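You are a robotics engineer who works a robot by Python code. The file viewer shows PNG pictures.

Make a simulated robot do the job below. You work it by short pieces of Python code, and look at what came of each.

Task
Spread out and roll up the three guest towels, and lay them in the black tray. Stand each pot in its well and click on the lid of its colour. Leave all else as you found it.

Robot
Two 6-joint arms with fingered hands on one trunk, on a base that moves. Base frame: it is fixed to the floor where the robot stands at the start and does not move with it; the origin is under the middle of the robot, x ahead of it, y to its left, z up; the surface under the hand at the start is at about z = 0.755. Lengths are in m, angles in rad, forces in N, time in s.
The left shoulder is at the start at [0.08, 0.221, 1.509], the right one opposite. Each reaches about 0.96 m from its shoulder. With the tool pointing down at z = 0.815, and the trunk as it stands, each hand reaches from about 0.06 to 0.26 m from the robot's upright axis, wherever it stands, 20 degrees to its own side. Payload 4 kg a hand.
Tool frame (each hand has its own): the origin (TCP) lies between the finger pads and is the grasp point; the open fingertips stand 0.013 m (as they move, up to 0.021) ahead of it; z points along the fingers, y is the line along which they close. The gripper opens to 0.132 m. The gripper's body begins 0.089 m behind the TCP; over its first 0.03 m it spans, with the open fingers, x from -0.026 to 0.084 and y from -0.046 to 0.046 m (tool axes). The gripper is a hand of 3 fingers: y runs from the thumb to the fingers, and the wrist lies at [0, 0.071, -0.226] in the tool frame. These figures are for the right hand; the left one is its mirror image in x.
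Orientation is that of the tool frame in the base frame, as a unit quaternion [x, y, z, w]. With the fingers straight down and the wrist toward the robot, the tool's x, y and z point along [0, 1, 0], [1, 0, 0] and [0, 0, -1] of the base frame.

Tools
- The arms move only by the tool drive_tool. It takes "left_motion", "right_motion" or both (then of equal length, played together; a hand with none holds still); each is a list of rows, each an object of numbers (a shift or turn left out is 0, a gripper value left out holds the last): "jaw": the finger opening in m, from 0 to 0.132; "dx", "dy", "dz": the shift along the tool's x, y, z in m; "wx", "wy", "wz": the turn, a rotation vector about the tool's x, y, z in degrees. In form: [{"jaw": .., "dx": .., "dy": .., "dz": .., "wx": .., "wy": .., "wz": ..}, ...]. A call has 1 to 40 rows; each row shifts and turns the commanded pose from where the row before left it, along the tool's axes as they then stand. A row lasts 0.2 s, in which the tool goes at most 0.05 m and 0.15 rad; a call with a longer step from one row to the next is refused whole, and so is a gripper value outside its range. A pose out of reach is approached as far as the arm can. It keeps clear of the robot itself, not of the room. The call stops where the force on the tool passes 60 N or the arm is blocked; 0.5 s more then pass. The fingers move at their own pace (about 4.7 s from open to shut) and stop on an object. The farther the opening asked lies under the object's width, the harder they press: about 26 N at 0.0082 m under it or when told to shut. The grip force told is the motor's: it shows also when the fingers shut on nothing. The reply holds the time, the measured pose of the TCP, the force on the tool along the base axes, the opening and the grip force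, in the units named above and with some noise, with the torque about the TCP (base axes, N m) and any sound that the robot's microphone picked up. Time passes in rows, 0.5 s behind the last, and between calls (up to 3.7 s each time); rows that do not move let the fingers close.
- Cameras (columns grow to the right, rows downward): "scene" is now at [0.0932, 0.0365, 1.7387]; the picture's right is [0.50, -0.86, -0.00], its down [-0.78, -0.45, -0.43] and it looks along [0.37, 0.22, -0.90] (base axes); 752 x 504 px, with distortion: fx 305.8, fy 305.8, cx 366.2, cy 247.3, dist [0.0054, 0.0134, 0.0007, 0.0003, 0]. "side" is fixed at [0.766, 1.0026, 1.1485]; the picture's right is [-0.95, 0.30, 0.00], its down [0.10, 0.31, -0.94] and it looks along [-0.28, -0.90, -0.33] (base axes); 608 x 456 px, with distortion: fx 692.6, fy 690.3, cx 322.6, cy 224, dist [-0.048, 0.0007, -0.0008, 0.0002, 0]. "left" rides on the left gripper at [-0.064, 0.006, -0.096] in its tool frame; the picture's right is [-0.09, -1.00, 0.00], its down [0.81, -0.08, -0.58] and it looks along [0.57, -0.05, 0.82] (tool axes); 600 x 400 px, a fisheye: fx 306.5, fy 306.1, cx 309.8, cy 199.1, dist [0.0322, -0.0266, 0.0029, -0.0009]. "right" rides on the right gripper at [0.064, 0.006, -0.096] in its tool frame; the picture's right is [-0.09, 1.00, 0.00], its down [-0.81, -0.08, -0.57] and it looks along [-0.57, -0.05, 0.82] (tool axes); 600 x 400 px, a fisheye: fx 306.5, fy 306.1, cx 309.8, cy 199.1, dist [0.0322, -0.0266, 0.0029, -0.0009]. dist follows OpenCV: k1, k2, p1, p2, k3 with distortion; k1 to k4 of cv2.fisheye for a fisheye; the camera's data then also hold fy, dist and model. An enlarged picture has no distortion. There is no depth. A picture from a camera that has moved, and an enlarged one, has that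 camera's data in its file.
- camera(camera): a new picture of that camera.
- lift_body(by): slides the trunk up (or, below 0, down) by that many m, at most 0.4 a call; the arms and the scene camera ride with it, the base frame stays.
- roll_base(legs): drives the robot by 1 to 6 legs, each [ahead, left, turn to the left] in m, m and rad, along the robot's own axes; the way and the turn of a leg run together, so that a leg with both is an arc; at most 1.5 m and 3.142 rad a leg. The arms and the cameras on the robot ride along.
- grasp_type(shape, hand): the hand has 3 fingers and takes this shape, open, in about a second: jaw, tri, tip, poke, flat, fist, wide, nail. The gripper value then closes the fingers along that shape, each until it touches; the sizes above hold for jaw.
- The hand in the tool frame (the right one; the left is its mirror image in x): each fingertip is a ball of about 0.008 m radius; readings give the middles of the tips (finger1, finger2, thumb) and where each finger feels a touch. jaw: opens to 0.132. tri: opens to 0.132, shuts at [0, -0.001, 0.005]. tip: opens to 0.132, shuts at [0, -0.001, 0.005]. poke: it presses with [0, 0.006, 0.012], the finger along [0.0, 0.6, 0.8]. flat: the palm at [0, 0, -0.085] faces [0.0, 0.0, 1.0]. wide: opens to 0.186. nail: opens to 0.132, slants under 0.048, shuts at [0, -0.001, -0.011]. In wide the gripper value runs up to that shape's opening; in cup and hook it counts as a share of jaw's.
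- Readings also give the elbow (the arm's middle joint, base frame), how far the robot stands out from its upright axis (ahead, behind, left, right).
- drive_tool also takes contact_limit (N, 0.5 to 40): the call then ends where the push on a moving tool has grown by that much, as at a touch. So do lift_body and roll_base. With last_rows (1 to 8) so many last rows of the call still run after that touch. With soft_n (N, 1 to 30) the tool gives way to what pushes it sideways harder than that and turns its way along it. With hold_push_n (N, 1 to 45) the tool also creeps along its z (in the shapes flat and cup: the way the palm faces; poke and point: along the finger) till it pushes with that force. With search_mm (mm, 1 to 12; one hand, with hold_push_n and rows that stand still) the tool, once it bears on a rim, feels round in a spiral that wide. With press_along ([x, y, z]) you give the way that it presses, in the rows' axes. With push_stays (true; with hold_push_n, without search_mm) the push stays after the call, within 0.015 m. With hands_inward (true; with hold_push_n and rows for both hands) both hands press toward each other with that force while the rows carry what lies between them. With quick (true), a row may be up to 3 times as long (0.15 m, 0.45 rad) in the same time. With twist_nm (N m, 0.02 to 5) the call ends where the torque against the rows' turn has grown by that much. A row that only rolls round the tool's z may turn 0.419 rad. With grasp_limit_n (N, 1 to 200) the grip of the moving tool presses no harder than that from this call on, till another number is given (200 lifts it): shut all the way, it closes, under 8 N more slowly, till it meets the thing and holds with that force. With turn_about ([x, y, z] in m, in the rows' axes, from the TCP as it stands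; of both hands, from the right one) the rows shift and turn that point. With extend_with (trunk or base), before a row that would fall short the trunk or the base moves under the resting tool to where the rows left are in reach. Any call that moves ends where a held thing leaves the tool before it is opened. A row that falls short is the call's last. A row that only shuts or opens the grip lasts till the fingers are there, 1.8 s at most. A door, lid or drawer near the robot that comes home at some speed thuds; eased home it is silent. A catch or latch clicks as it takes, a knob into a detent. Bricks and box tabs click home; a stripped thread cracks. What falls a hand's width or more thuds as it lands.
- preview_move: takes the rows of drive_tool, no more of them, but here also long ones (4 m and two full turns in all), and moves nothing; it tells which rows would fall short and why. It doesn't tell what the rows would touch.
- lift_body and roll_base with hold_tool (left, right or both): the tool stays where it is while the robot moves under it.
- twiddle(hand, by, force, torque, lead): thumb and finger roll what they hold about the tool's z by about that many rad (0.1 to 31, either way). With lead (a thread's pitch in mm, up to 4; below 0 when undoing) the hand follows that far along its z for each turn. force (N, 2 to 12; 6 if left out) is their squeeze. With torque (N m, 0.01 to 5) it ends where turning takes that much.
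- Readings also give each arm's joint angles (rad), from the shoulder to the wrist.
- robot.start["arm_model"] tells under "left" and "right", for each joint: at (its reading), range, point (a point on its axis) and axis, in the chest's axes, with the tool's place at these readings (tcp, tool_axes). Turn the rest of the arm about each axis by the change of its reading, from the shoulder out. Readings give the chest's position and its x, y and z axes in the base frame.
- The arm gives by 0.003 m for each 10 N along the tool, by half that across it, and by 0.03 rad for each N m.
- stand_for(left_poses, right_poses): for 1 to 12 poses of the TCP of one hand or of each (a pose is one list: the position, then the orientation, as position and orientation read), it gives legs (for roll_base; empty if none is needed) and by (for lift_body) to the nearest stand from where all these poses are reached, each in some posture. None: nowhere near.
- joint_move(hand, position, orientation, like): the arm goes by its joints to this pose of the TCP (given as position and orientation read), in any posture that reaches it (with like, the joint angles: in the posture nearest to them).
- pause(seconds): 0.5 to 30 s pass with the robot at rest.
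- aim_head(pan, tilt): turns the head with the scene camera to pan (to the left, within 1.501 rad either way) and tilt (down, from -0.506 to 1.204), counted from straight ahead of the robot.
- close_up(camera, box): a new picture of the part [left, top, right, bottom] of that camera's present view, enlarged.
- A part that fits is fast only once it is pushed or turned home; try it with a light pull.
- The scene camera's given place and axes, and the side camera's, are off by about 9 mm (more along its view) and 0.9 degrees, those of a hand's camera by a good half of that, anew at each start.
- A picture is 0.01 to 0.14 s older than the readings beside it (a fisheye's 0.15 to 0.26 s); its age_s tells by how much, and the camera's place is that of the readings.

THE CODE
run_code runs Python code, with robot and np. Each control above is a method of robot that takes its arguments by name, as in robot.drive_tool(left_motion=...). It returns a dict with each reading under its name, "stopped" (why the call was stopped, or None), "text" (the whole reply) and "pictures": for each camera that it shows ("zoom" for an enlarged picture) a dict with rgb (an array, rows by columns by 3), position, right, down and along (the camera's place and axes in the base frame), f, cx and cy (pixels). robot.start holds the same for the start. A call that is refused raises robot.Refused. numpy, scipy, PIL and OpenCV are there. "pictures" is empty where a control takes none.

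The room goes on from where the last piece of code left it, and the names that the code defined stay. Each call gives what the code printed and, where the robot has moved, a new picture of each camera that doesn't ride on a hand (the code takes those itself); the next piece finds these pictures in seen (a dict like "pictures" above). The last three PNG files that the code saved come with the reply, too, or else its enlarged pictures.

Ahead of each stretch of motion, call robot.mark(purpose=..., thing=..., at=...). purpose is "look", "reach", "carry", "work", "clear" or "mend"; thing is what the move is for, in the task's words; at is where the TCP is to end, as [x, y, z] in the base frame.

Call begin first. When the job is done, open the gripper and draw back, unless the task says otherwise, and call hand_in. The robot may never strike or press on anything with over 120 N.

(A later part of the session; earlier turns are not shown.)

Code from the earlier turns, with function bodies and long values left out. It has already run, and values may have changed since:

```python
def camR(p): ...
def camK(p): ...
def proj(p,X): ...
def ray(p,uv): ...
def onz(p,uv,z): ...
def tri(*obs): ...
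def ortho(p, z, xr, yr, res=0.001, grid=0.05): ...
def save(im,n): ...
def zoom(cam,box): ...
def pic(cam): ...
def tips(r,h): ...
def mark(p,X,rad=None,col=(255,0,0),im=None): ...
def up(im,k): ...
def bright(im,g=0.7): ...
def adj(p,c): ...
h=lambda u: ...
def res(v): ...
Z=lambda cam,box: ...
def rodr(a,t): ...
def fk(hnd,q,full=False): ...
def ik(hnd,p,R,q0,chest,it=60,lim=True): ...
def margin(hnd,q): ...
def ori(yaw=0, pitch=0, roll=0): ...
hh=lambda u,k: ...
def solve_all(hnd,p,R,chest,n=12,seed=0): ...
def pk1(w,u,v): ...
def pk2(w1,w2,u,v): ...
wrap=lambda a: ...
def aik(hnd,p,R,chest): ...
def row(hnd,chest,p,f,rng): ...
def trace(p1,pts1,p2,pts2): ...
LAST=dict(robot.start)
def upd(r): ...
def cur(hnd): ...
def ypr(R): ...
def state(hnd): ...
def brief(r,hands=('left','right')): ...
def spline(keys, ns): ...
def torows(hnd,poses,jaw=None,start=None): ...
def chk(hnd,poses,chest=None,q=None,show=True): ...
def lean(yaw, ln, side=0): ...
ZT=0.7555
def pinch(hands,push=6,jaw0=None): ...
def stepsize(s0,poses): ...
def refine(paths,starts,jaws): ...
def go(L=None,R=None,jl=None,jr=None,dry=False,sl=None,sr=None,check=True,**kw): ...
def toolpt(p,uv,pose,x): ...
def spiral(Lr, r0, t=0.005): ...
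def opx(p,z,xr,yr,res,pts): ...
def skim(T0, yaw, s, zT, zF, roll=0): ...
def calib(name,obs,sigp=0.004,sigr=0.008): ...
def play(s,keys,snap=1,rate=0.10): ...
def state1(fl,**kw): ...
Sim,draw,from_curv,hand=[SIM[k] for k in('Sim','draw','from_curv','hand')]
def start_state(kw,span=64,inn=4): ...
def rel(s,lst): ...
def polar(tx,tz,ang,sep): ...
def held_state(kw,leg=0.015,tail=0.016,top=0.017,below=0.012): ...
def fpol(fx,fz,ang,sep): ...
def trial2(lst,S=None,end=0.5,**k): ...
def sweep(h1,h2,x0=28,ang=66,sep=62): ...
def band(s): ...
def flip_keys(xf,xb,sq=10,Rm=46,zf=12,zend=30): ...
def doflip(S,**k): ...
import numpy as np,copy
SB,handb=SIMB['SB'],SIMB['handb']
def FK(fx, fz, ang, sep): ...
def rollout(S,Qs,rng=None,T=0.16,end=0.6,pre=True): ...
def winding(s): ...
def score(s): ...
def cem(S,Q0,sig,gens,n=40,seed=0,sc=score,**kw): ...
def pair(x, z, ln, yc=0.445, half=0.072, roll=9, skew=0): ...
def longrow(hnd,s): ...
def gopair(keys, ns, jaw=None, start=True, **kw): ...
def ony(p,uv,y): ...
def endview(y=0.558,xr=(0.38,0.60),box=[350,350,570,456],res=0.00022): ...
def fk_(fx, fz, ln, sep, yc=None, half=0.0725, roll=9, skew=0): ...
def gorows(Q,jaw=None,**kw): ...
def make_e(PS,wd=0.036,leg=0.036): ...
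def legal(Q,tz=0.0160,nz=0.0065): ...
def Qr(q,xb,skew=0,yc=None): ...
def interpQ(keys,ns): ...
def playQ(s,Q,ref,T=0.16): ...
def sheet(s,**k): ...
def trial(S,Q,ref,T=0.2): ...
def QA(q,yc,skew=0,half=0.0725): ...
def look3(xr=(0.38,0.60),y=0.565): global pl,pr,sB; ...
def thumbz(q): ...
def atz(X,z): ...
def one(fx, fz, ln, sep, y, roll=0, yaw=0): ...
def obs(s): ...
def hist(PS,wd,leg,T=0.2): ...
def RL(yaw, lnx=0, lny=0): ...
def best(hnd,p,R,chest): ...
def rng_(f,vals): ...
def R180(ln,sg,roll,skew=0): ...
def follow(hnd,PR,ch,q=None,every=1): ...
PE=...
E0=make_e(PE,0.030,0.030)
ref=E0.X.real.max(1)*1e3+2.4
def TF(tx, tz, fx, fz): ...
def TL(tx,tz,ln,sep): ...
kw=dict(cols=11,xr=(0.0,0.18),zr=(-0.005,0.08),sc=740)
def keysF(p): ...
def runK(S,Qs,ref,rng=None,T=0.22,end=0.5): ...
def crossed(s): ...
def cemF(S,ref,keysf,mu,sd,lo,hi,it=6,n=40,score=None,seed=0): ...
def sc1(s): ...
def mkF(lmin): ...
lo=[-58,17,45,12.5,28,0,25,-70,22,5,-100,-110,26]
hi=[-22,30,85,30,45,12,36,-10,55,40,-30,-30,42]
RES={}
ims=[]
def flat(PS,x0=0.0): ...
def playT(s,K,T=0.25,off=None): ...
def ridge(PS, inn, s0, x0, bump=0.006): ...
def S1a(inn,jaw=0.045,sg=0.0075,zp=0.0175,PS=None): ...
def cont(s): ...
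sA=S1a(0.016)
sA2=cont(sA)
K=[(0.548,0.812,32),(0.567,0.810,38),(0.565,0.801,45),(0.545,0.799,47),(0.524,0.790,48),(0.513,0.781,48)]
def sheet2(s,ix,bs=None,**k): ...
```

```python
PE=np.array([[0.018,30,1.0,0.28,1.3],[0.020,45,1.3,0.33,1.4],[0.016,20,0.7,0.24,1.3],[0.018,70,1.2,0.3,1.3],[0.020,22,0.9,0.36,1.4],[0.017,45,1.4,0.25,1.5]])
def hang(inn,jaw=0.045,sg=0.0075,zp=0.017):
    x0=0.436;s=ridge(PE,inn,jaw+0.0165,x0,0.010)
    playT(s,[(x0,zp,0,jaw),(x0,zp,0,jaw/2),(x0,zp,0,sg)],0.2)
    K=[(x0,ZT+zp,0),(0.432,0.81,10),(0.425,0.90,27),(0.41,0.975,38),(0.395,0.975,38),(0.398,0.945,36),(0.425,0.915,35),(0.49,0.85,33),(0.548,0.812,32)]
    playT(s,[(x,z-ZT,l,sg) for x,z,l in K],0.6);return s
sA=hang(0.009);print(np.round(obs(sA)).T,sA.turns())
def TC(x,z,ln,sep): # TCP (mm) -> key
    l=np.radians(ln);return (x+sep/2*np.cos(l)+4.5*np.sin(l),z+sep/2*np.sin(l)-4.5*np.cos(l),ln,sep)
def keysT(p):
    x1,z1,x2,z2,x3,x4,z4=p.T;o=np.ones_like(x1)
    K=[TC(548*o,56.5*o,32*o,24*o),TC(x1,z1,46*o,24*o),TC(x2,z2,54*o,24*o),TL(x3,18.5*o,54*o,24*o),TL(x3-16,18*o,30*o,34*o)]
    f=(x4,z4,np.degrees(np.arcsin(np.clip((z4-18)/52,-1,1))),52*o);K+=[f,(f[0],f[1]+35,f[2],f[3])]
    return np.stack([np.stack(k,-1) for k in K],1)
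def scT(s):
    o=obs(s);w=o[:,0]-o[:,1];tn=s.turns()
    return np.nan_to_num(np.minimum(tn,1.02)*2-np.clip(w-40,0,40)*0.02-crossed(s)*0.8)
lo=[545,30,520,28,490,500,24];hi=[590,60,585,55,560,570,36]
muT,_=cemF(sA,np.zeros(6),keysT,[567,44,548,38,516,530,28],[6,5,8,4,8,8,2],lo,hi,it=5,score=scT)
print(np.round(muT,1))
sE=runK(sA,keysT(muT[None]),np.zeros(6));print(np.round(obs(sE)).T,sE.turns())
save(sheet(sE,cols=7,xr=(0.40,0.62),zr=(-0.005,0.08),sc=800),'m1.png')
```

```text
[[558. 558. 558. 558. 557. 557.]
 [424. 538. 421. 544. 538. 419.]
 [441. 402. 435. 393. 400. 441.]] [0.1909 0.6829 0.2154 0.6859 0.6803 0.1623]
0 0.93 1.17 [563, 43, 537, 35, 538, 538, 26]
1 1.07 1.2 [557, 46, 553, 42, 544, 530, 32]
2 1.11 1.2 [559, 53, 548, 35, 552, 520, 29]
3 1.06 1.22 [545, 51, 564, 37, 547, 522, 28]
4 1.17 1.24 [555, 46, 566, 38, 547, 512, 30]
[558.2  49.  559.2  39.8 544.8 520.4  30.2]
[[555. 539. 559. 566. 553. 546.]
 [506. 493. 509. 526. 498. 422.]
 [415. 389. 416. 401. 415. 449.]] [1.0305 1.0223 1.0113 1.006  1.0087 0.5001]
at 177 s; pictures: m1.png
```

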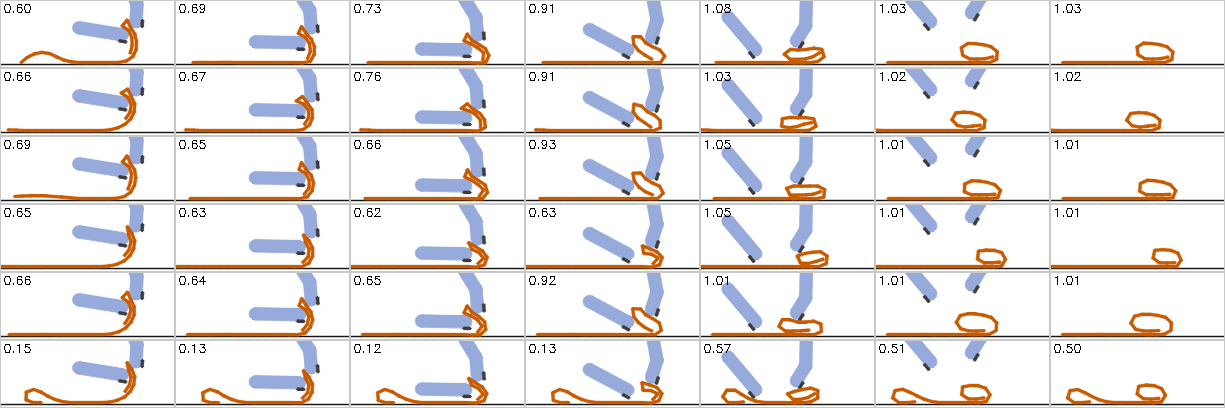

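```python
sH=sA.take(np.array([1,1,4,3,4,3]));sH.par=PE.copy();sH.frames=[]
playQ(sH,[TC(548,56.5,32,24)]*2,np.zeros(6),0.3)
pT=np.array([560,47,555,39,538,522,29.5])
sE=runK(sH,keysT(pT[None]),np.zeros(6));oE=obs(sE);print(np.round(oE).T,sE.turns())
def scF(tn):
    def f(s):
        o=obs(s);w=o[:,0]-o[:,1]
        return np.nan_to_num(np.minimum(s.turns(),tn)*2-np.clip(w-42,0,40)*0.02-crossed(s)*1.0)
    return f
kf9=mkF(-10)
lo=[-58,17,45,12.5,28,0,25,-70,22,5,-100,-110,26];hi=[-22,30,85,30,45,12,38,-10,55,40,-20,-30,44]
muF1,_=cemF(sE,oE[:,0],kf9,[-37,21,58,14,31,3,27.5,-30,38,16,-52,-72,32],[3,1.5,2,2,2,2,1.5,6,5,5,8,8,2.5],lo,hi,it=5,score=scF(1.62))
sF1=runK(sE,kf9(muF1[None]),oE[:,0]);oF1=obs(sF1);print(np.round(muF1,1),np.round(oF1-oE[:,:1]).T,sF1.turns())
muF2,_=cemF(sF1,oF1[:,0],kf9,[-40,25,62,15,36,3,32,-32,38,16,-54,-75,36],[3,2,2,2,2,2,2,6,5,5,8,8,2.5],lo,hi,it=6,score=scF(2.15))
sF2=runK(sF1,kf9(muF2[None]),oF1[:,0]);oF2=obs(sF2);print(np.round(muF2,1),np.round(oF2-oF1[:,:1]).T,sF2.turns(),winding(sF2))
k2=dict(cols=9,xr=(0.39,0.59),zr=(-0.005,0.075),sc=800)
save(np.vstack([sheet(sF1,**k2),sheet(sF2,**dict(k2,xr=(0.35,0.55)))]),'m1.png')
```

```text
[[557. 557. 557. 561. 555. 555.]
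 [507. 508. 504. 521. 498. 514.]
 [416. 412. 418. 397. 415. 394.]] [1.0127 1.016  1.0066 1.0058 1.008  1.0293]
0 1.58 2.43 [-31, 19, 60, 12, 33, 2, 28, -30, 44, 14, -76, -78, 32]
1 2.44 2.82 [-37, 21, 58, 14, 32, 2, 26, -30, 36, 16, -74, -78, 32]
2 2.79 2.8 [-38, 20, 58, 14, 30, 2, 25, -30, 50, 9, -60, -67, 33]
3 2.77 2.83 [-39, 20, 60, 14, 28, 1, 25, -26, 41, 17, -65, -80, 31]
4 2.78 2.81 [-40, 21, 61, 14, 28, 0, 28, -22, 42, 24, -57, -76, 32]
[-41.4  19.5  61.6  14.3  29.5   3.5  27.1 -27.3  43.1  18.2 -58.6 -75.3
  30.2] [[ -36.  -43.  -27.  -42.  -36.  -47.]
 [ -88.  -93.  -85.  -88.  -96.  -95.]
 [-125. -141. -110. -160. -116. -165.]] [1.5503 1.5422 1.5448 1.4544 1.4911 1.4948]
0 3.29 3.9 [-41, 23, 61, 14, 35, 4, 34, -33, 45, 13, -51, -68, 36]
1 3.45 3.88 [-38, 24, 63, 13, 39, 3, 34, -27, 40, 14, -63, -65, 38]
2 3.86 3.86 [-42, 23, 62, 15, 37, 4, 33, -34, 45, 13, -62, -69, 37]
3 3.88 3.88 [-42, 22, 61, 15, 38, 3, 31, -32, 43, 12, -64, -74, 36]
4 3.82 3.88 [-40, 26, 63, 15, 38, 5, 31, -25, 43, 9, -74, -77, 31]
5 3.83 3.88 [-39, 17, 61, 15, 40, 4, 35, -29, 36, 7, -72, -84, 34]
[-42.   21.5  62.1  16.   39.3   5.2  32.1 -32.7  40.   10.  -65.1 -74.7
  35.5] [[ -47.  -47.  -41.  -44.  -39.  -47.]
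 [ -97.  -95.  -96.  -94.  -96.  -96.]
 [ -96. -104.  -80. -116.  -61. -122.]] [2.0597 2.0615 2.0149 2.0065 2.0315 2.0303] [2.4114 2.4032 2.3442 2.3683 2.1899 2.4051]
Traceback (most recent call last):
  File "code119", line 17, in <module>
    save(np.vstack([sheet(sF1,**k2),sheet(sF2,**dict(k2,xr=(0.35,0.55)))]),'m1.png')
         ~~~~~~~~~^^^^^^^^^^^^^^^^^^^^^^^^^^^^^^^^^^^^^^^^^^^^^^^^^^^^^^^^
ValueError: all the input array dimensions except for the concatenation axis must match exactly, but along dimension 1, the array at index 0 has size 1431 and the array at index 1 has size 1440
at 177 s; pictures: none, as the robot has not moved
```

```python
save(sheet(sF1,**k2),'m1.png');save(sheet(sF2,**dict(k2,xr=(0.35,0.55))),'m2.png')
print(np.round(kf9(muF1[None])[0],1));print(np.round(kf9(muF2[None])[0],1))
```

```text
[[ 19.8  42.5  -6.5  61.6]
 [ 19.8  12.5  -6.5  61.6]
 [-12.3  14.4 -10.   29.5]
 [-14.5  20.2  -6.   27.1]
 [ -1.6  51.6  18.2  27.1]
 [-42.7  40.9  54.   27.1]
 [-45.1  37.6  32.   37.1]
 [-75.3  30.2  12.2  58. ]
 [-75.3  65.2  12.2  58. ]]
[[ 19.4  42.5  -8.4  62.1]
 [ 19.4  12.5  -8.4  62.1]
 [ -3.2  16.   -8.1  39.3]
 [-10.   24.4  -4.1  32.1]
 [ -1.1  45.5  10.   32.1]
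 [-46.2  45.   54.   32.1]
 [-47.4  40.3  32.   42.1]
 [-74.7  35.5  17.6  58. ]
 [-74.7  70.5  17.6  58. ]]
at 177 s; pictures: m1.png, m2.png
```

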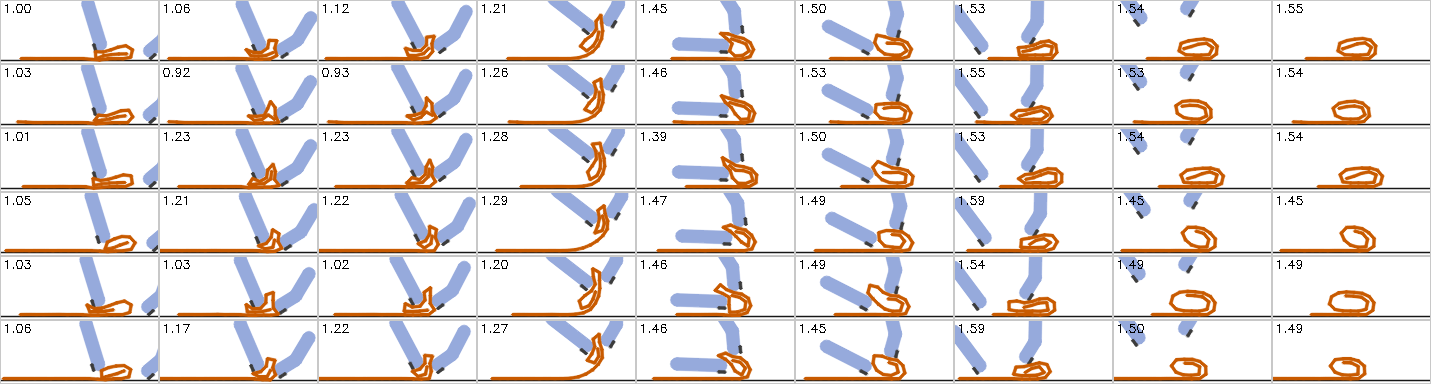

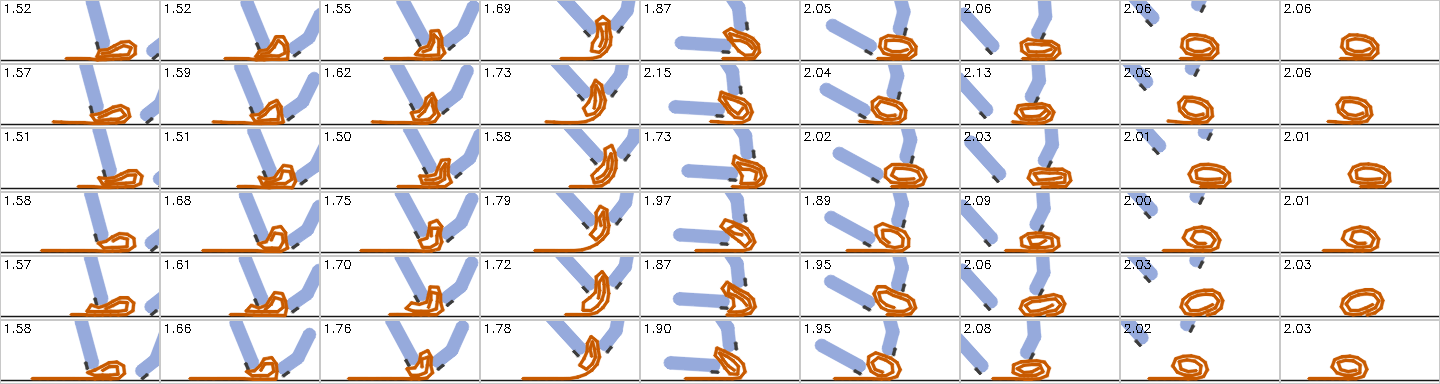

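```python
def unroll_keys(zf=29,xp=-38):
    # rel. the rear of the roll
    return [(-44,60,12,60),(-44,zf,11,60),(5,zf,14,55),TF(xp,13.5,20,zf-1),TF(xp,13.5,55,zf-3),TF(xp,13.5,85,zf-8),TF(xp,13.5,105,16),TF(xp,40,105,45)]
for nm,S_ in (('F1',sF1),('F2',sF2)):
    r_=obs(S_)[:,0];s=trial(S_,unroll_keys(29 if nm=='F1' else 33),r_,0.4);print(nm,np.round(obs(s)-r_[:,None]).T,s.turns())
    save(sheet(s,cols=8,xr=(0.37,0.65),zr=(-0.005,0.07),sc=600),'m%s.png'%nm[1])
```

```text
F1 [[  59.   58.   54.   53.   47.   73.]
 [   8.   11.   -3.    8.  -13.   29.]
 [ -79.  -81.  -76. -105.  -80. -114.]] [1.0415 1.0606 1.0184 0.9988 1.0164 0.6101]
F2 [[145. 146.  42. 149.  46.  91.]
 [ 93.  96. -17.  98. -11.  48.]
 [ 89.  85. -37.  74. -21. -55.]] [2.02   2.0366 1.5755 1.9955 1.5976 1.0406]
at 177 s; pictures: m1.png, m2.png
```

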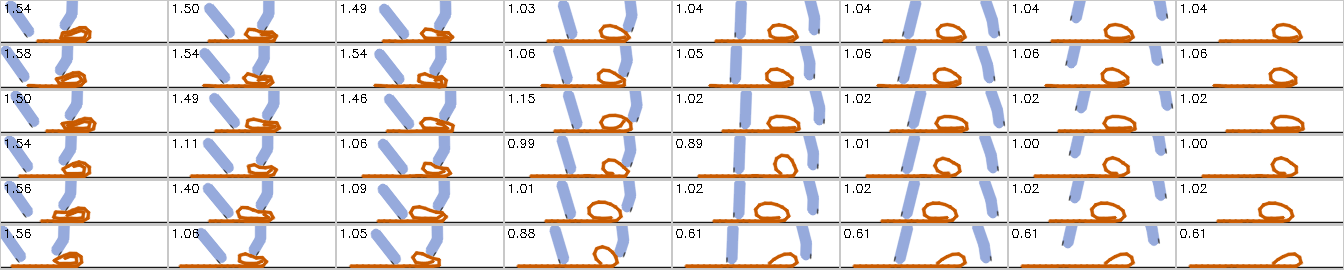

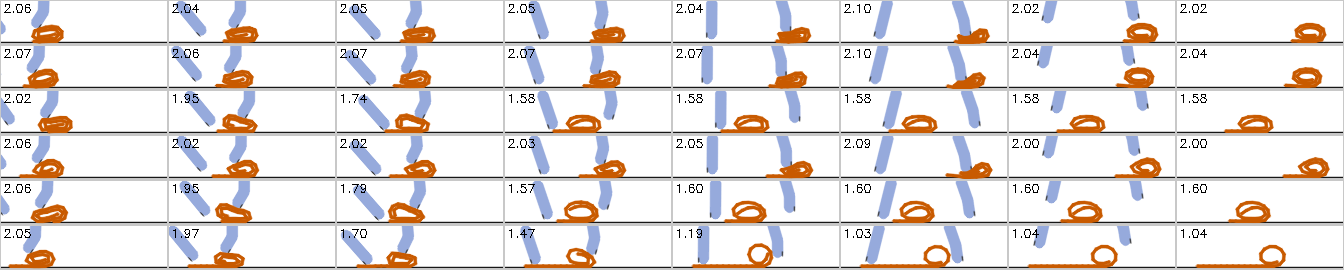

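```python
def HP(hnd,q,y,roll=9,skew=0):
    # q=(fx mm, fz mm, lean, sep mm) -> pose of one hand
    k=fk_(q[0]/1e3,q[1],q[2],q[3],y,0.0,roll,skew);return pair(*k)[0 if hnd=='left' else 1]
def JW(q): return max(0.0,(q[3]-16.5)/1e3)
def ramp(j0,j1,n,step=0.0055): return [float(j0+np.clip(j1-j0,-step*i,step*i)) for i in range(1,n+1)]
qL0=TF(429,13.5,456,29.5);qR0=(461,32,16,51)
Lk=[state('left'),np.r_[0.465,0.61,0.88,lean(0,36,4)],HP('left',(456,62,31,31.4),0.535),HP('left',qL0,0.53)]
Rk=[state('right'),HP('right',(499,52,5,80),0.445,7),HP('right',(466,58,14,55),0.388),HP('right',qR0,0.385)]
ns=[3,4,3]
L=spline(Lk,ns);R=spline(Rk,ns)
jl=ramp(0.0487,JW(qL0),10);jr=[0.069,0.069]+ramp(0.069,JW(qR0),8,0.006)
robot.mark(purpose='mend',thing='beige guest towel',at=[float(v) for v in L[-1][:3]])
go(L,R,jl,jr)
print(tips(LAST,'left'),tips(LAST,'right'))
look3((0.38,0.58))
```

```text
t 179.2 stopped None
  left [0.4414 0.5297 0.7815] [  0.2 -31.2  -9.1] jaw 0.0149 grip 0.0 F [0.9, -1.2, 1.3]
  right [0.4345 0.3842 0.7847] [  0.2 -15.8   9.2] jaw 0.035 grip 0.1 F [0.2, 0.2, 1.0]
[[0.4553 0.5173 0.7868]
 [0.4578 0.5408 0.7833]
 [0.4298 0.5289 0.7702]] [[0.4603 0.3969 0.7889]
 [0.4612 0.373  0.7851]
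 [0.4115 0.3855 0.7734]]
at 179 s; pictures: scene, side, e1.png, h1.png, o1.png
```

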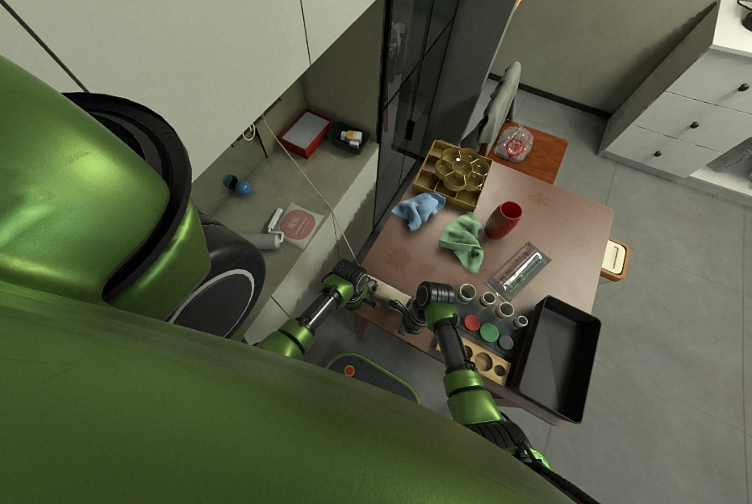

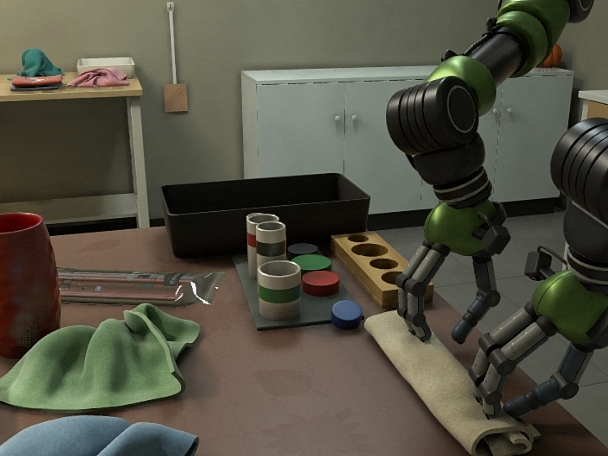

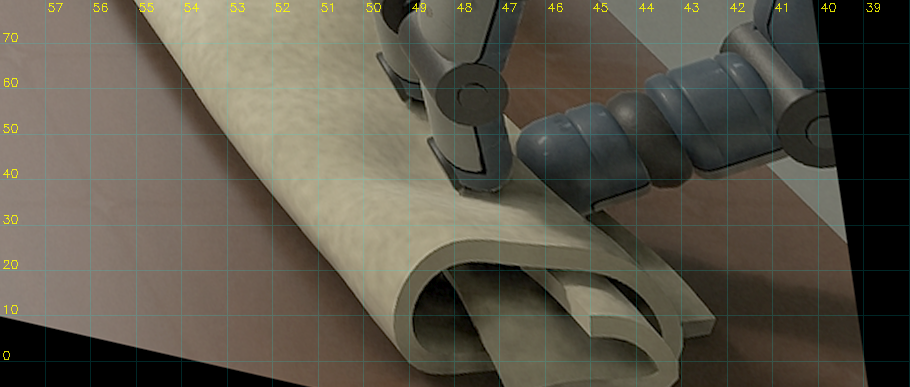

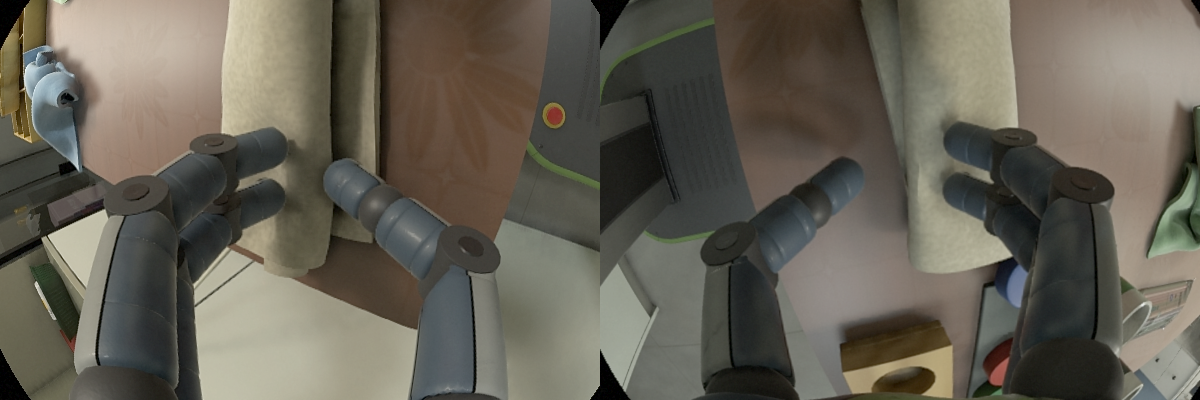

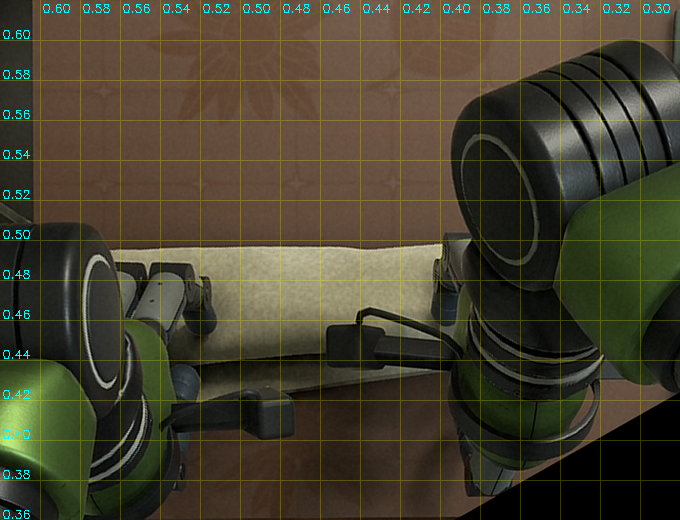

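```python
n=9
QL=[TF(429.5+3*i/n,13.5-0.7*i/n,456+47*i/n,29.5+0.5*i/n) for i in range(1,n+1)]
QR=[(461+47*i/n,32+0.5*i/n,16,51) for i in range(1,n+1)]
L=[HP('left',q,0.53) for q in QL];R=[HP('right',q,0.385) for q in QR]
robot.mark(purpose='mend',thing='beige guest towel',at=[float(v) for v in L[-1][:3]])
go(L,R,[JW(q) for q in QL],None)
print(tips(LAST,'left'),tips(LAST,'right'))
look3((0.40,0.60))
```

```text
t 181.6 stopped None
  left [0.4654 0.5298 0.7815] [  0.2 -13.2  -9. ] jaw 0.0601 grip 0.0 F [0.8, -1.1, 2.2]
  right [0.483  0.3852 0.7853] [ -0.1 -16.1   9. ] jaw 0.035 grip 0.0 F [-0.4, -0.2, 0.3]
[[0.501  0.5176 0.7871]
 [0.5023 0.5416 0.783 ]
 [0.4263 0.529  0.7688]] [[0.5089 0.3978 0.7896]
 [0.5097 0.3738 0.7859]
 [0.4601 0.3866 0.7738]]
at 182 s; pictures: scene, side, e1.png, h1.png, o1.png
```

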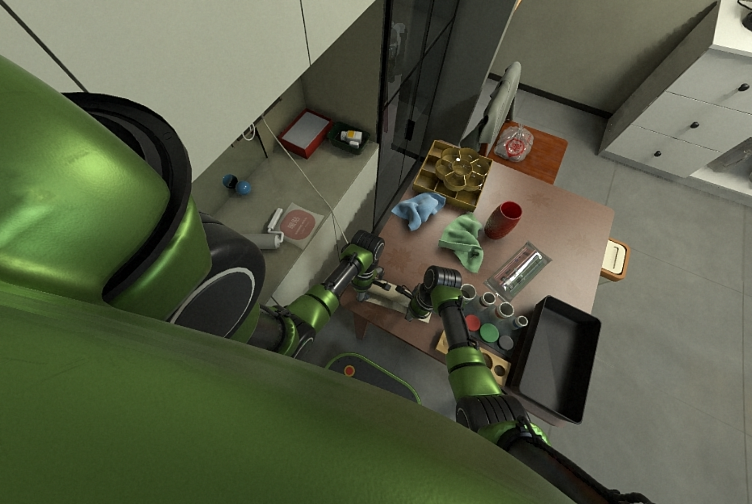

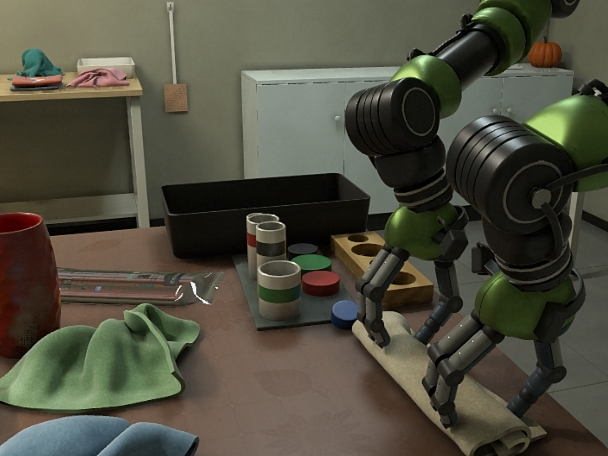

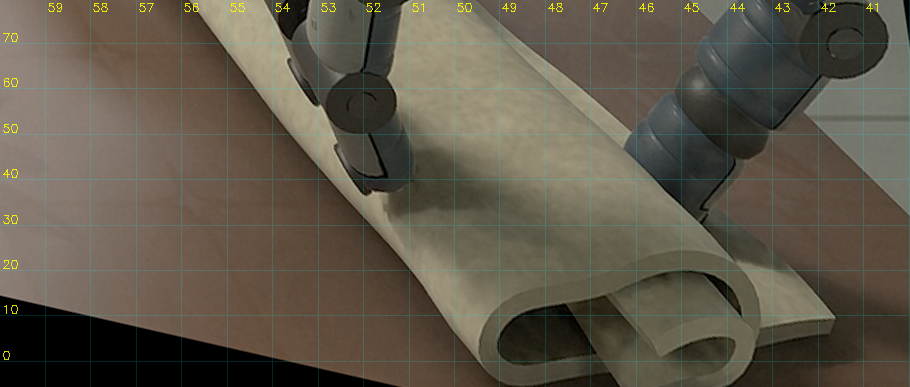

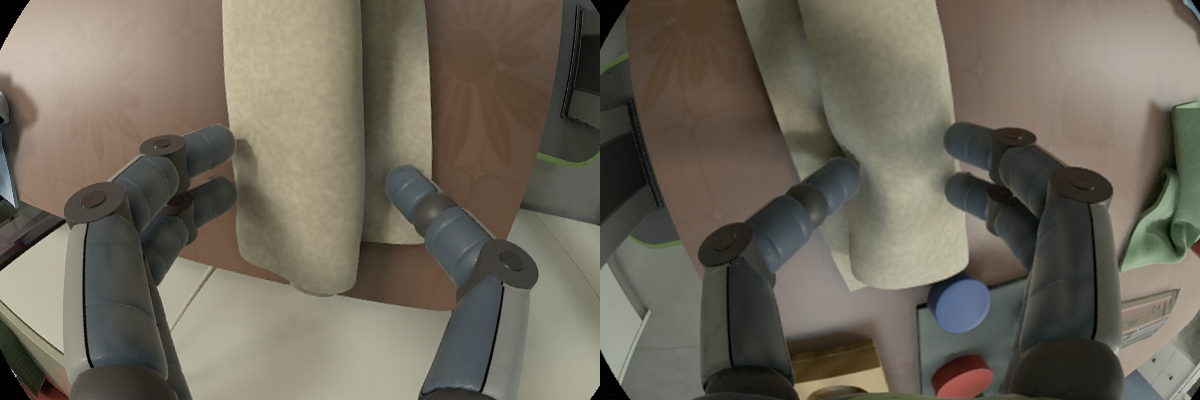

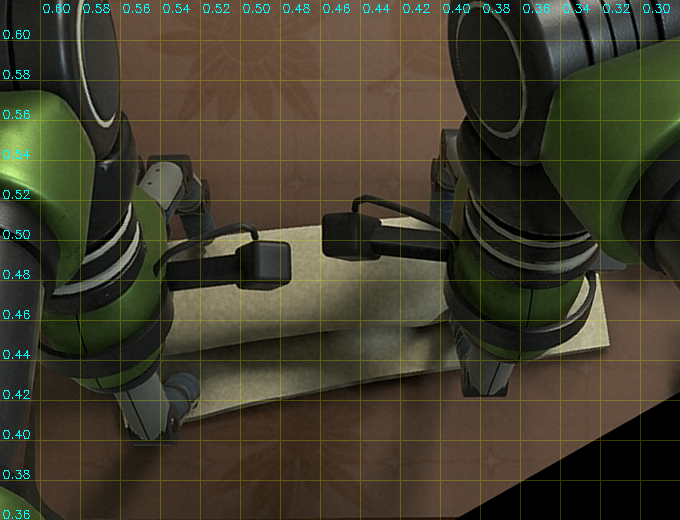

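```python
r_=obs(sF1)[:,0]
U=[TF(-70,45,-22,57),TF(-70,15,-22,27),TF(-50,17,-22,28),TF(-46,19,-22,29),TL(-35,50,15,26),TL(5,75,8,26),TL(45,50,3,26),TL(75,18,0,26),TL(72,18,0,60),TL(72,60,0,60)]
s=trial(sF1,U,r_,0.35);print(np.round(obs(s)-r_[:,None]).T,s.turns())
save(sheet(s,cols=10,xr=(0.39,0.67),zr=(-0.005,0.10),sc=520),'m1.png')
```

```text
[[  39.   95.   98.   97.  102.   19.]
 [ -21.   35.   19.   40.   32.  -26.]
 [ -83.  -47.  -34.  -72.  -36. -119.]] [1.0164 1.0001 1.0049 0.7789 0.9987 1.1162]
at 182 s; pictures: m1.png
```

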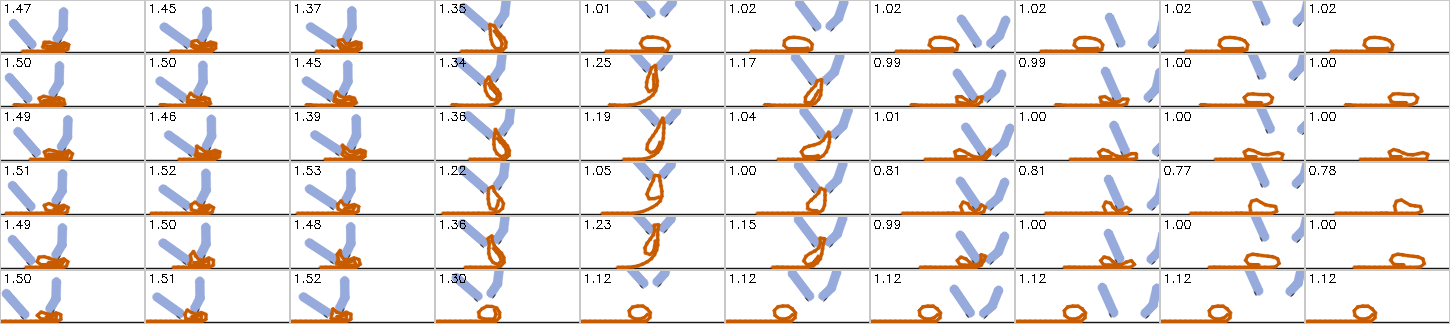

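```python
def two(KL,KR,ns,yl,yr,jl=None,jr=None,skew=0,**kw):
    QL=interpQ(KL,ns);QR=interpQ(KR,ns);n=len(QL)
    yl=np.broadcast_to(yl,n);yr=np.broadcast_to(yr,n);sk=np.broadcast_to(skew,n)
    L=[HP('left',q,y,9,k) for q,y,k in zip(QL,yl,sk)];R=[HP('right',q,y,9,k) for q,y,k in zip(QR,yr,sk)]
    return go(L,R,[JW(q) for q in QL] if jl is None else jl,[JW(q) for q in QR] if jr is None else jr,**kw)
KL=[TF(426,13.3,501.5,29.5),TF(427,17,485,35),TF(429,15.5,478,27.5),TF(450,16.5,478,28),TF(456,19,478,29),TL(460,34,20,24)]
KR=[TF(460,18,509,32),TF(447,19,498,37),TF(445,15.5,492,28.5),TF(464,16.5,492,28.5),TF(470,19,492,29),TL(473,34,20,24)]
robot.mark(purpose='mend',thing='beige guest towel',at=[0.47,0.53,0.80])
two(KL,KR,[3,2,4,2,2],0.53,0.385,grasp_limit_n=10)
print(tips(LAST,'left'),tips(LAST,'right'))
look3((0.40,0.60))
```

```text
t 184.9 stopped None
  left [0.4707 0.5298 0.797 ] [ -0.1 -20.3  -9.2] jaw 0.0133 grip 9.9 F [1.1, -1.6, -0.5]
  right [0.4828 0.3846 0.7979] [  0.  -20.1   8.7] jaw 0.0127 grip 10.0 F [0.1, 1.0, -0.5]
[[0.483  0.5171 0.7992]
 [0.484  0.5403 0.795 ]
 [0.4598 0.5293 0.7906]] [[0.4941 0.3978 0.7993]
 [0.4953 0.3737 0.7963]
 [0.4734 0.3851 0.7926]]
at 185 s; pictures: scene, side, e1.png, h1.png, o1.png
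```

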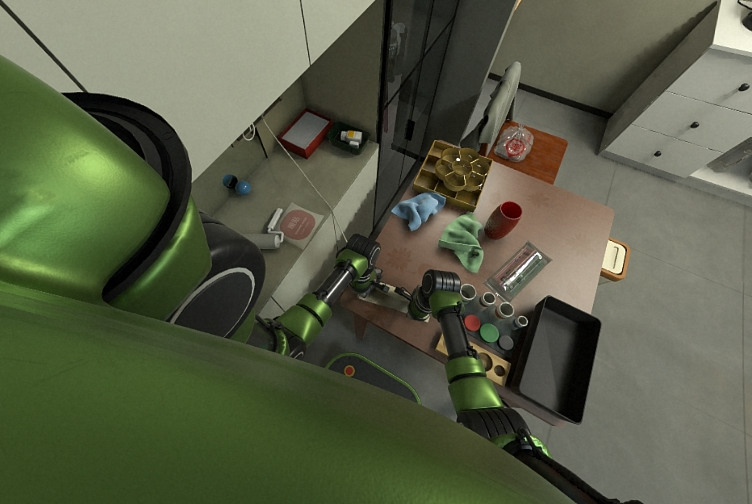

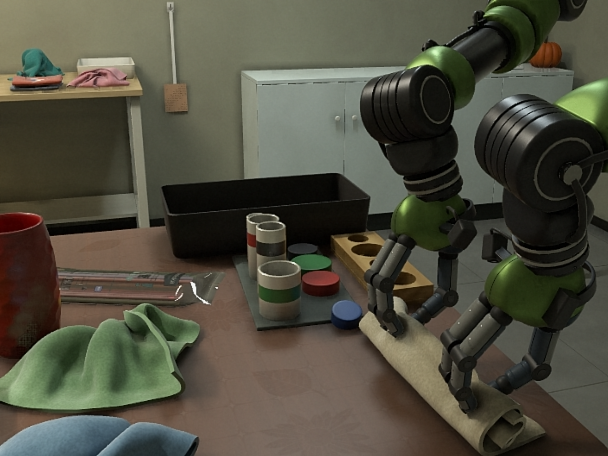

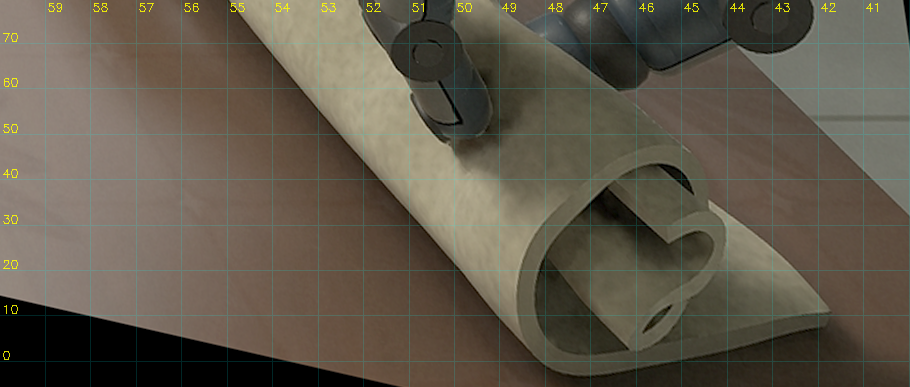

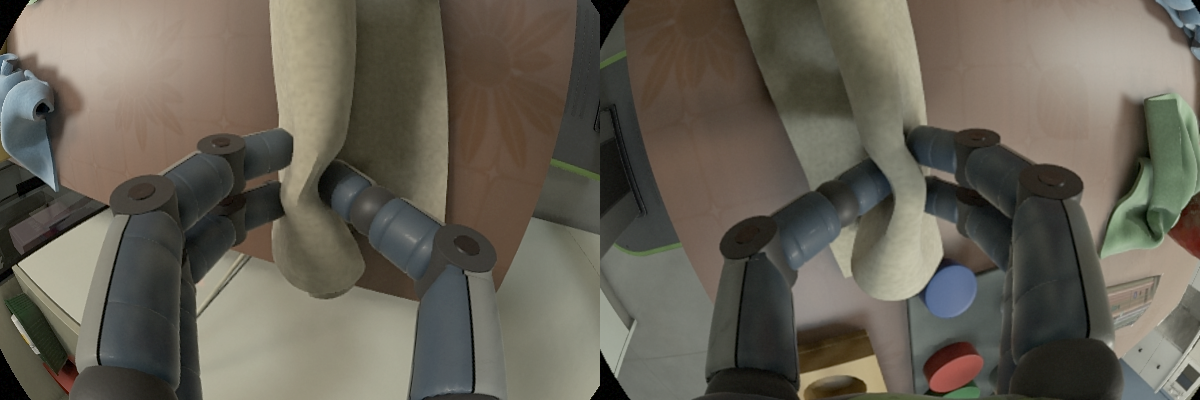

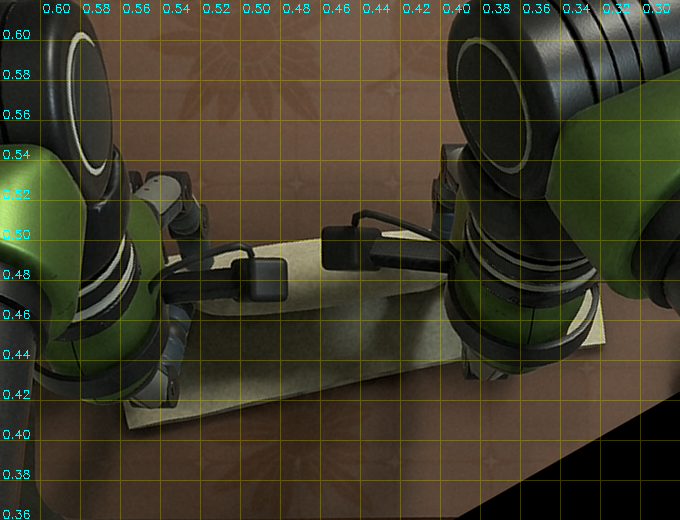

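```python
KL=[TL(460,34,20,24),TL(464,65,20,24),TL(470,95,20,24)]
KR=[TL(473,34,20,24),TL(473,65,20,24),TL(474,95,20,24)]
QL=interpQ(KL,[2,2]);QR=interpQ(KR,[2,2])
robot.mark(purpose='mend',thing='beige guest towel',at=[0.48,0.53,0.86])
go([HP('left',q,0.53) for q in QL],[HP('right',q,0.385) for q in QR],None,None)
save(up(bright(Z('side',[330,220,608,456])['rgb']),1.4),'e1.png')
pl=pic('left');pr=pic('right');save(np.hstack([bright(pl['rgb']),bright(pr['rgb'])]),'h1.png')
sB=Z('scene',[345,235,460,335]);save(ortho(sB,0.76,(0.36,0.62),(0.28,0.62),0.0005,0.02),'o1.png')
```

```text
t 186.2 stopped None
  left [0.479  0.5292 0.8586] [ -0.3 -20.   -8.7] jaw 0.0109 grip 10.0 F [1.0, -0.9, -0.3]
  right [0.4827 0.3849 0.8587] [ -0.2 -19.7   9.2] jaw 0.0127 grip 9.3 F [0.4, 0.4, -0.1]
at 188 s; pictures: scene, side, e1.png, h1.png, o1.png
```

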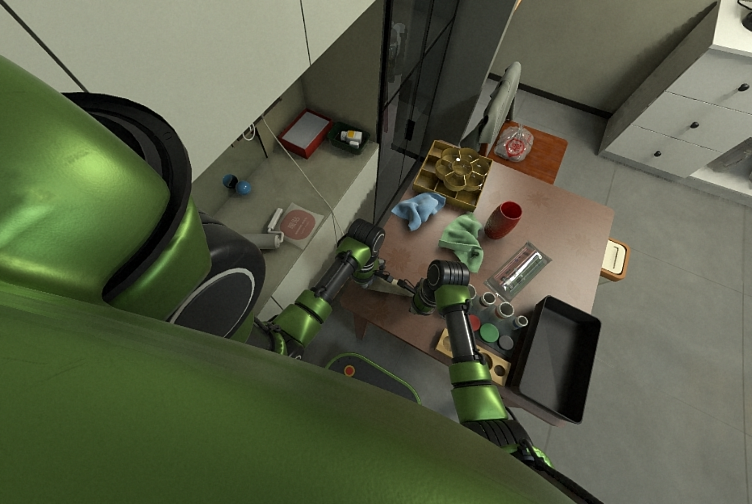

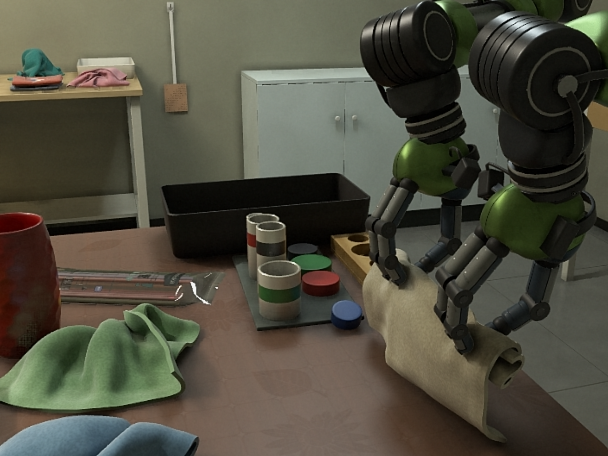

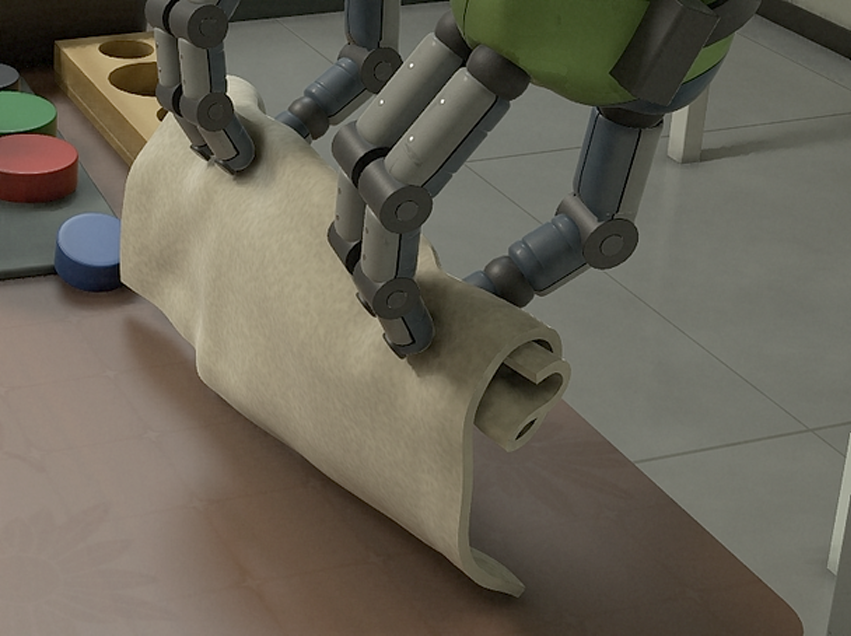

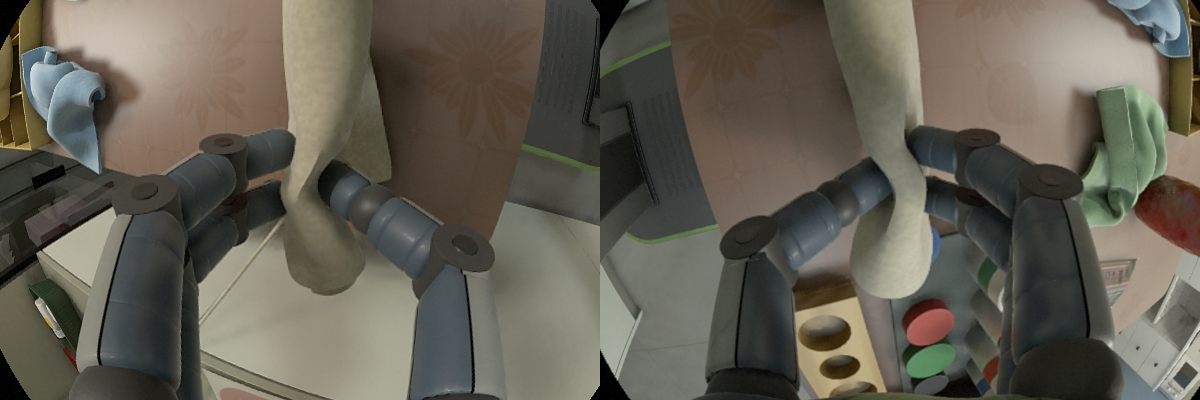

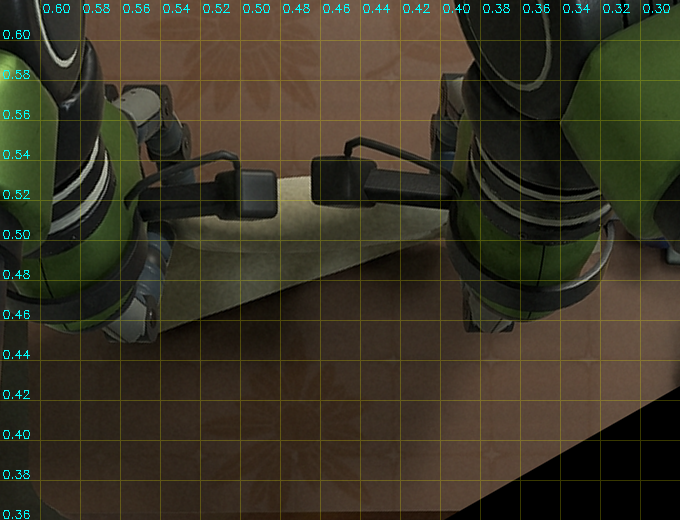

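```python
KL=[TL(470,95,20,24),TL(452,112,21,24),TL(432,106,20,24),TL(443,84,17,24),TL(478,54,13,24),TL(516,32,9,24),TL(533,22,7,24)]
KR=[TL(474,95,20,24),TL(454,112,21,24),TL(432,104,20,24),TL(443,80,17,24),TL(478,52,13,24),TL(514,31,9,24),TL(529,22,7,24)]
ns=[2,2,2,3,3,2]
QL=interpQ(KL,ns);QR=interpQ(KR,ns)
robot.mark(purpose='mend',thing='beige guest towel',at=[0.545,0.53,0.785])
go([HP('left',q,0.531) for q in QL],[HP('right',q,0.386) for q in QR],None,None)
look3((0.38,0.60))
```

```text
t 191.6 stopped None
  left [0.545  0.5316 0.7835] [ 0.2 -7.  -8.9] jaw 0.0105 grip 9.3 F [0.2, -1.7, 0.1]
  right [0.5414 0.3862 0.7835] [ 0.3 -7.1  8.8] jaw 0.0118 grip 10.1 F [-0.3, 1.0, 1.7]
at 192 s; pictures: scene, side, e1.png, h1.png, o1.png
```

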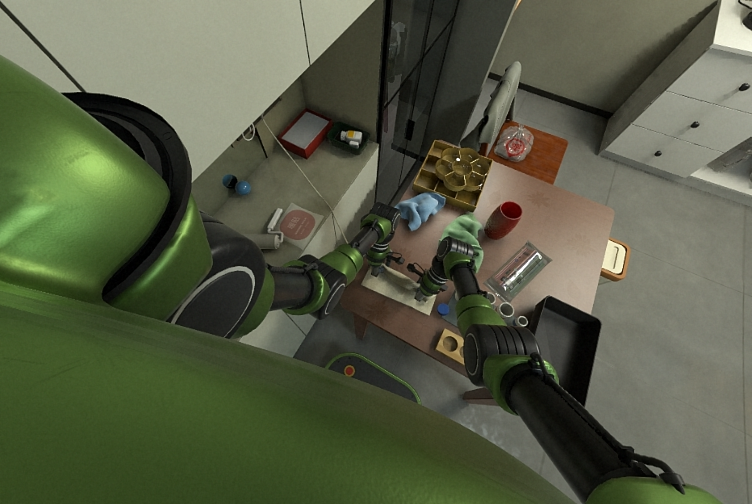

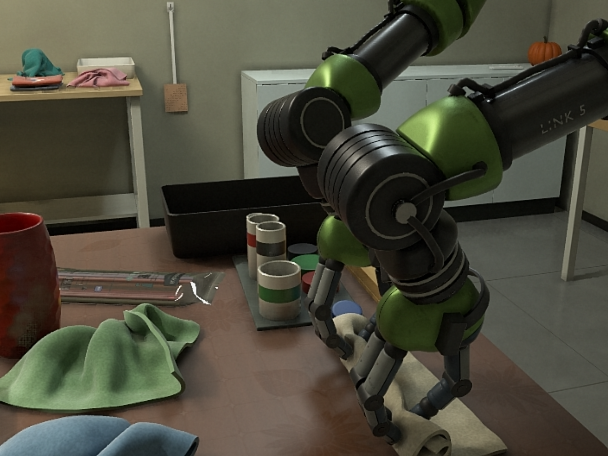

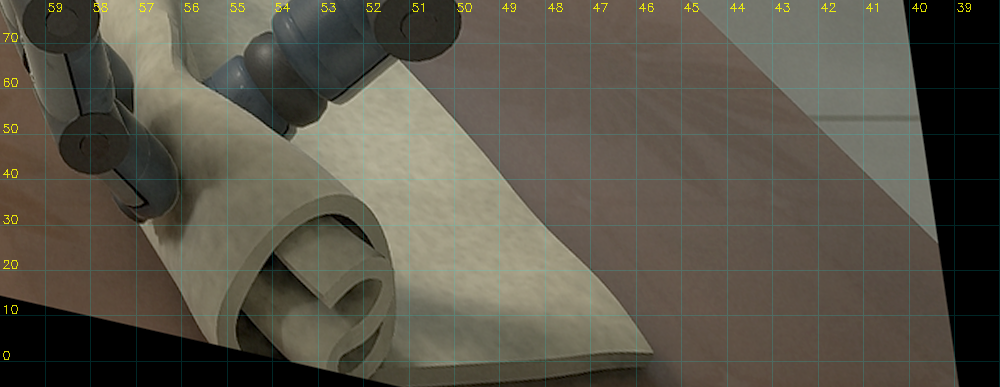

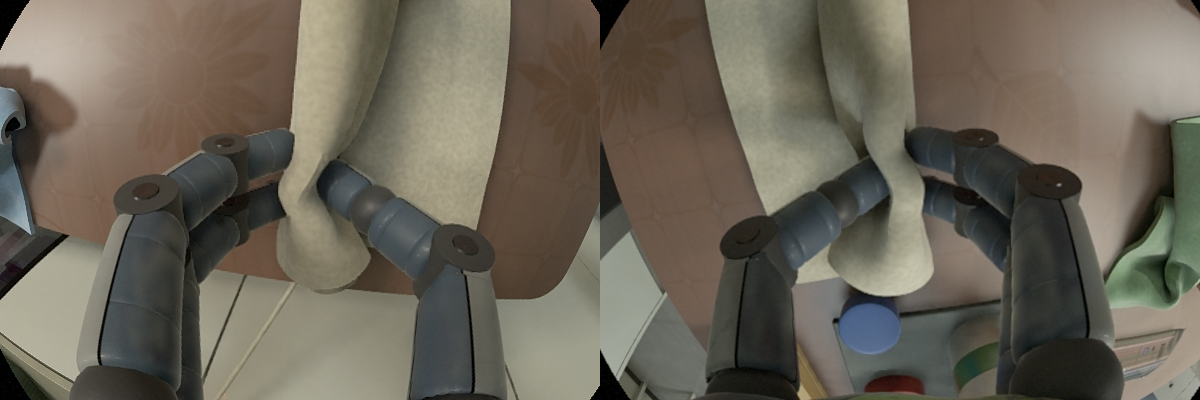

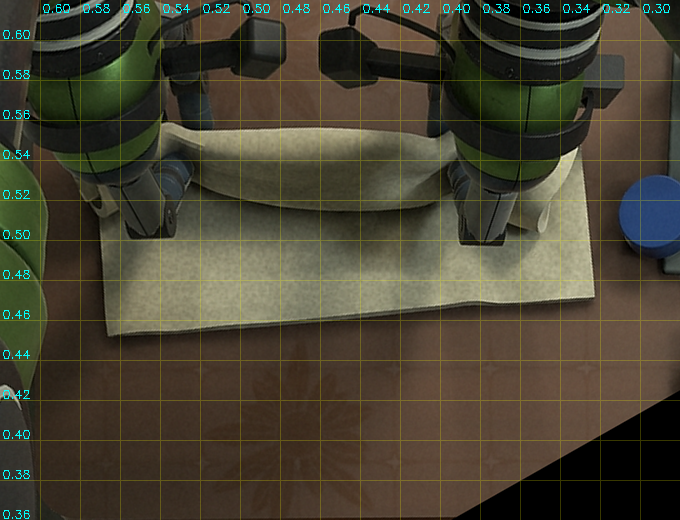

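```python
KL=[TL(533,22,7,24),TL(536,22,17,40),TL(549,24,27,54),TL(566,25,30,58)]
KR=[TL(529,22,7,24),TL(533,22,17,40),TL(549,24,27,54),TL(570,25,30,58)]
robot.mark(purpose='mend',thing='beige guest towel',at=[0.59,0.53,0.80])
two(KL,KR,[3,3,2],0.531,0.386)
look3((0.42,0.64))
```

```text
t 193.7 stopped None
  left [0.5887 0.531  0.7985] [ -0.3 -29.6  -8.8] jaw 0.0412 grip 0.1 F [0.6, -1.1, 0.3]
  right [0.5925 0.3855 0.7991] [ -0.2 -30.    9.2] jaw 0.0415 grip 0.2 F [-0.5, 0.3, 0.6]
at 194 s; pictures: scene, side, e1.png, h1.png, o1.png
```

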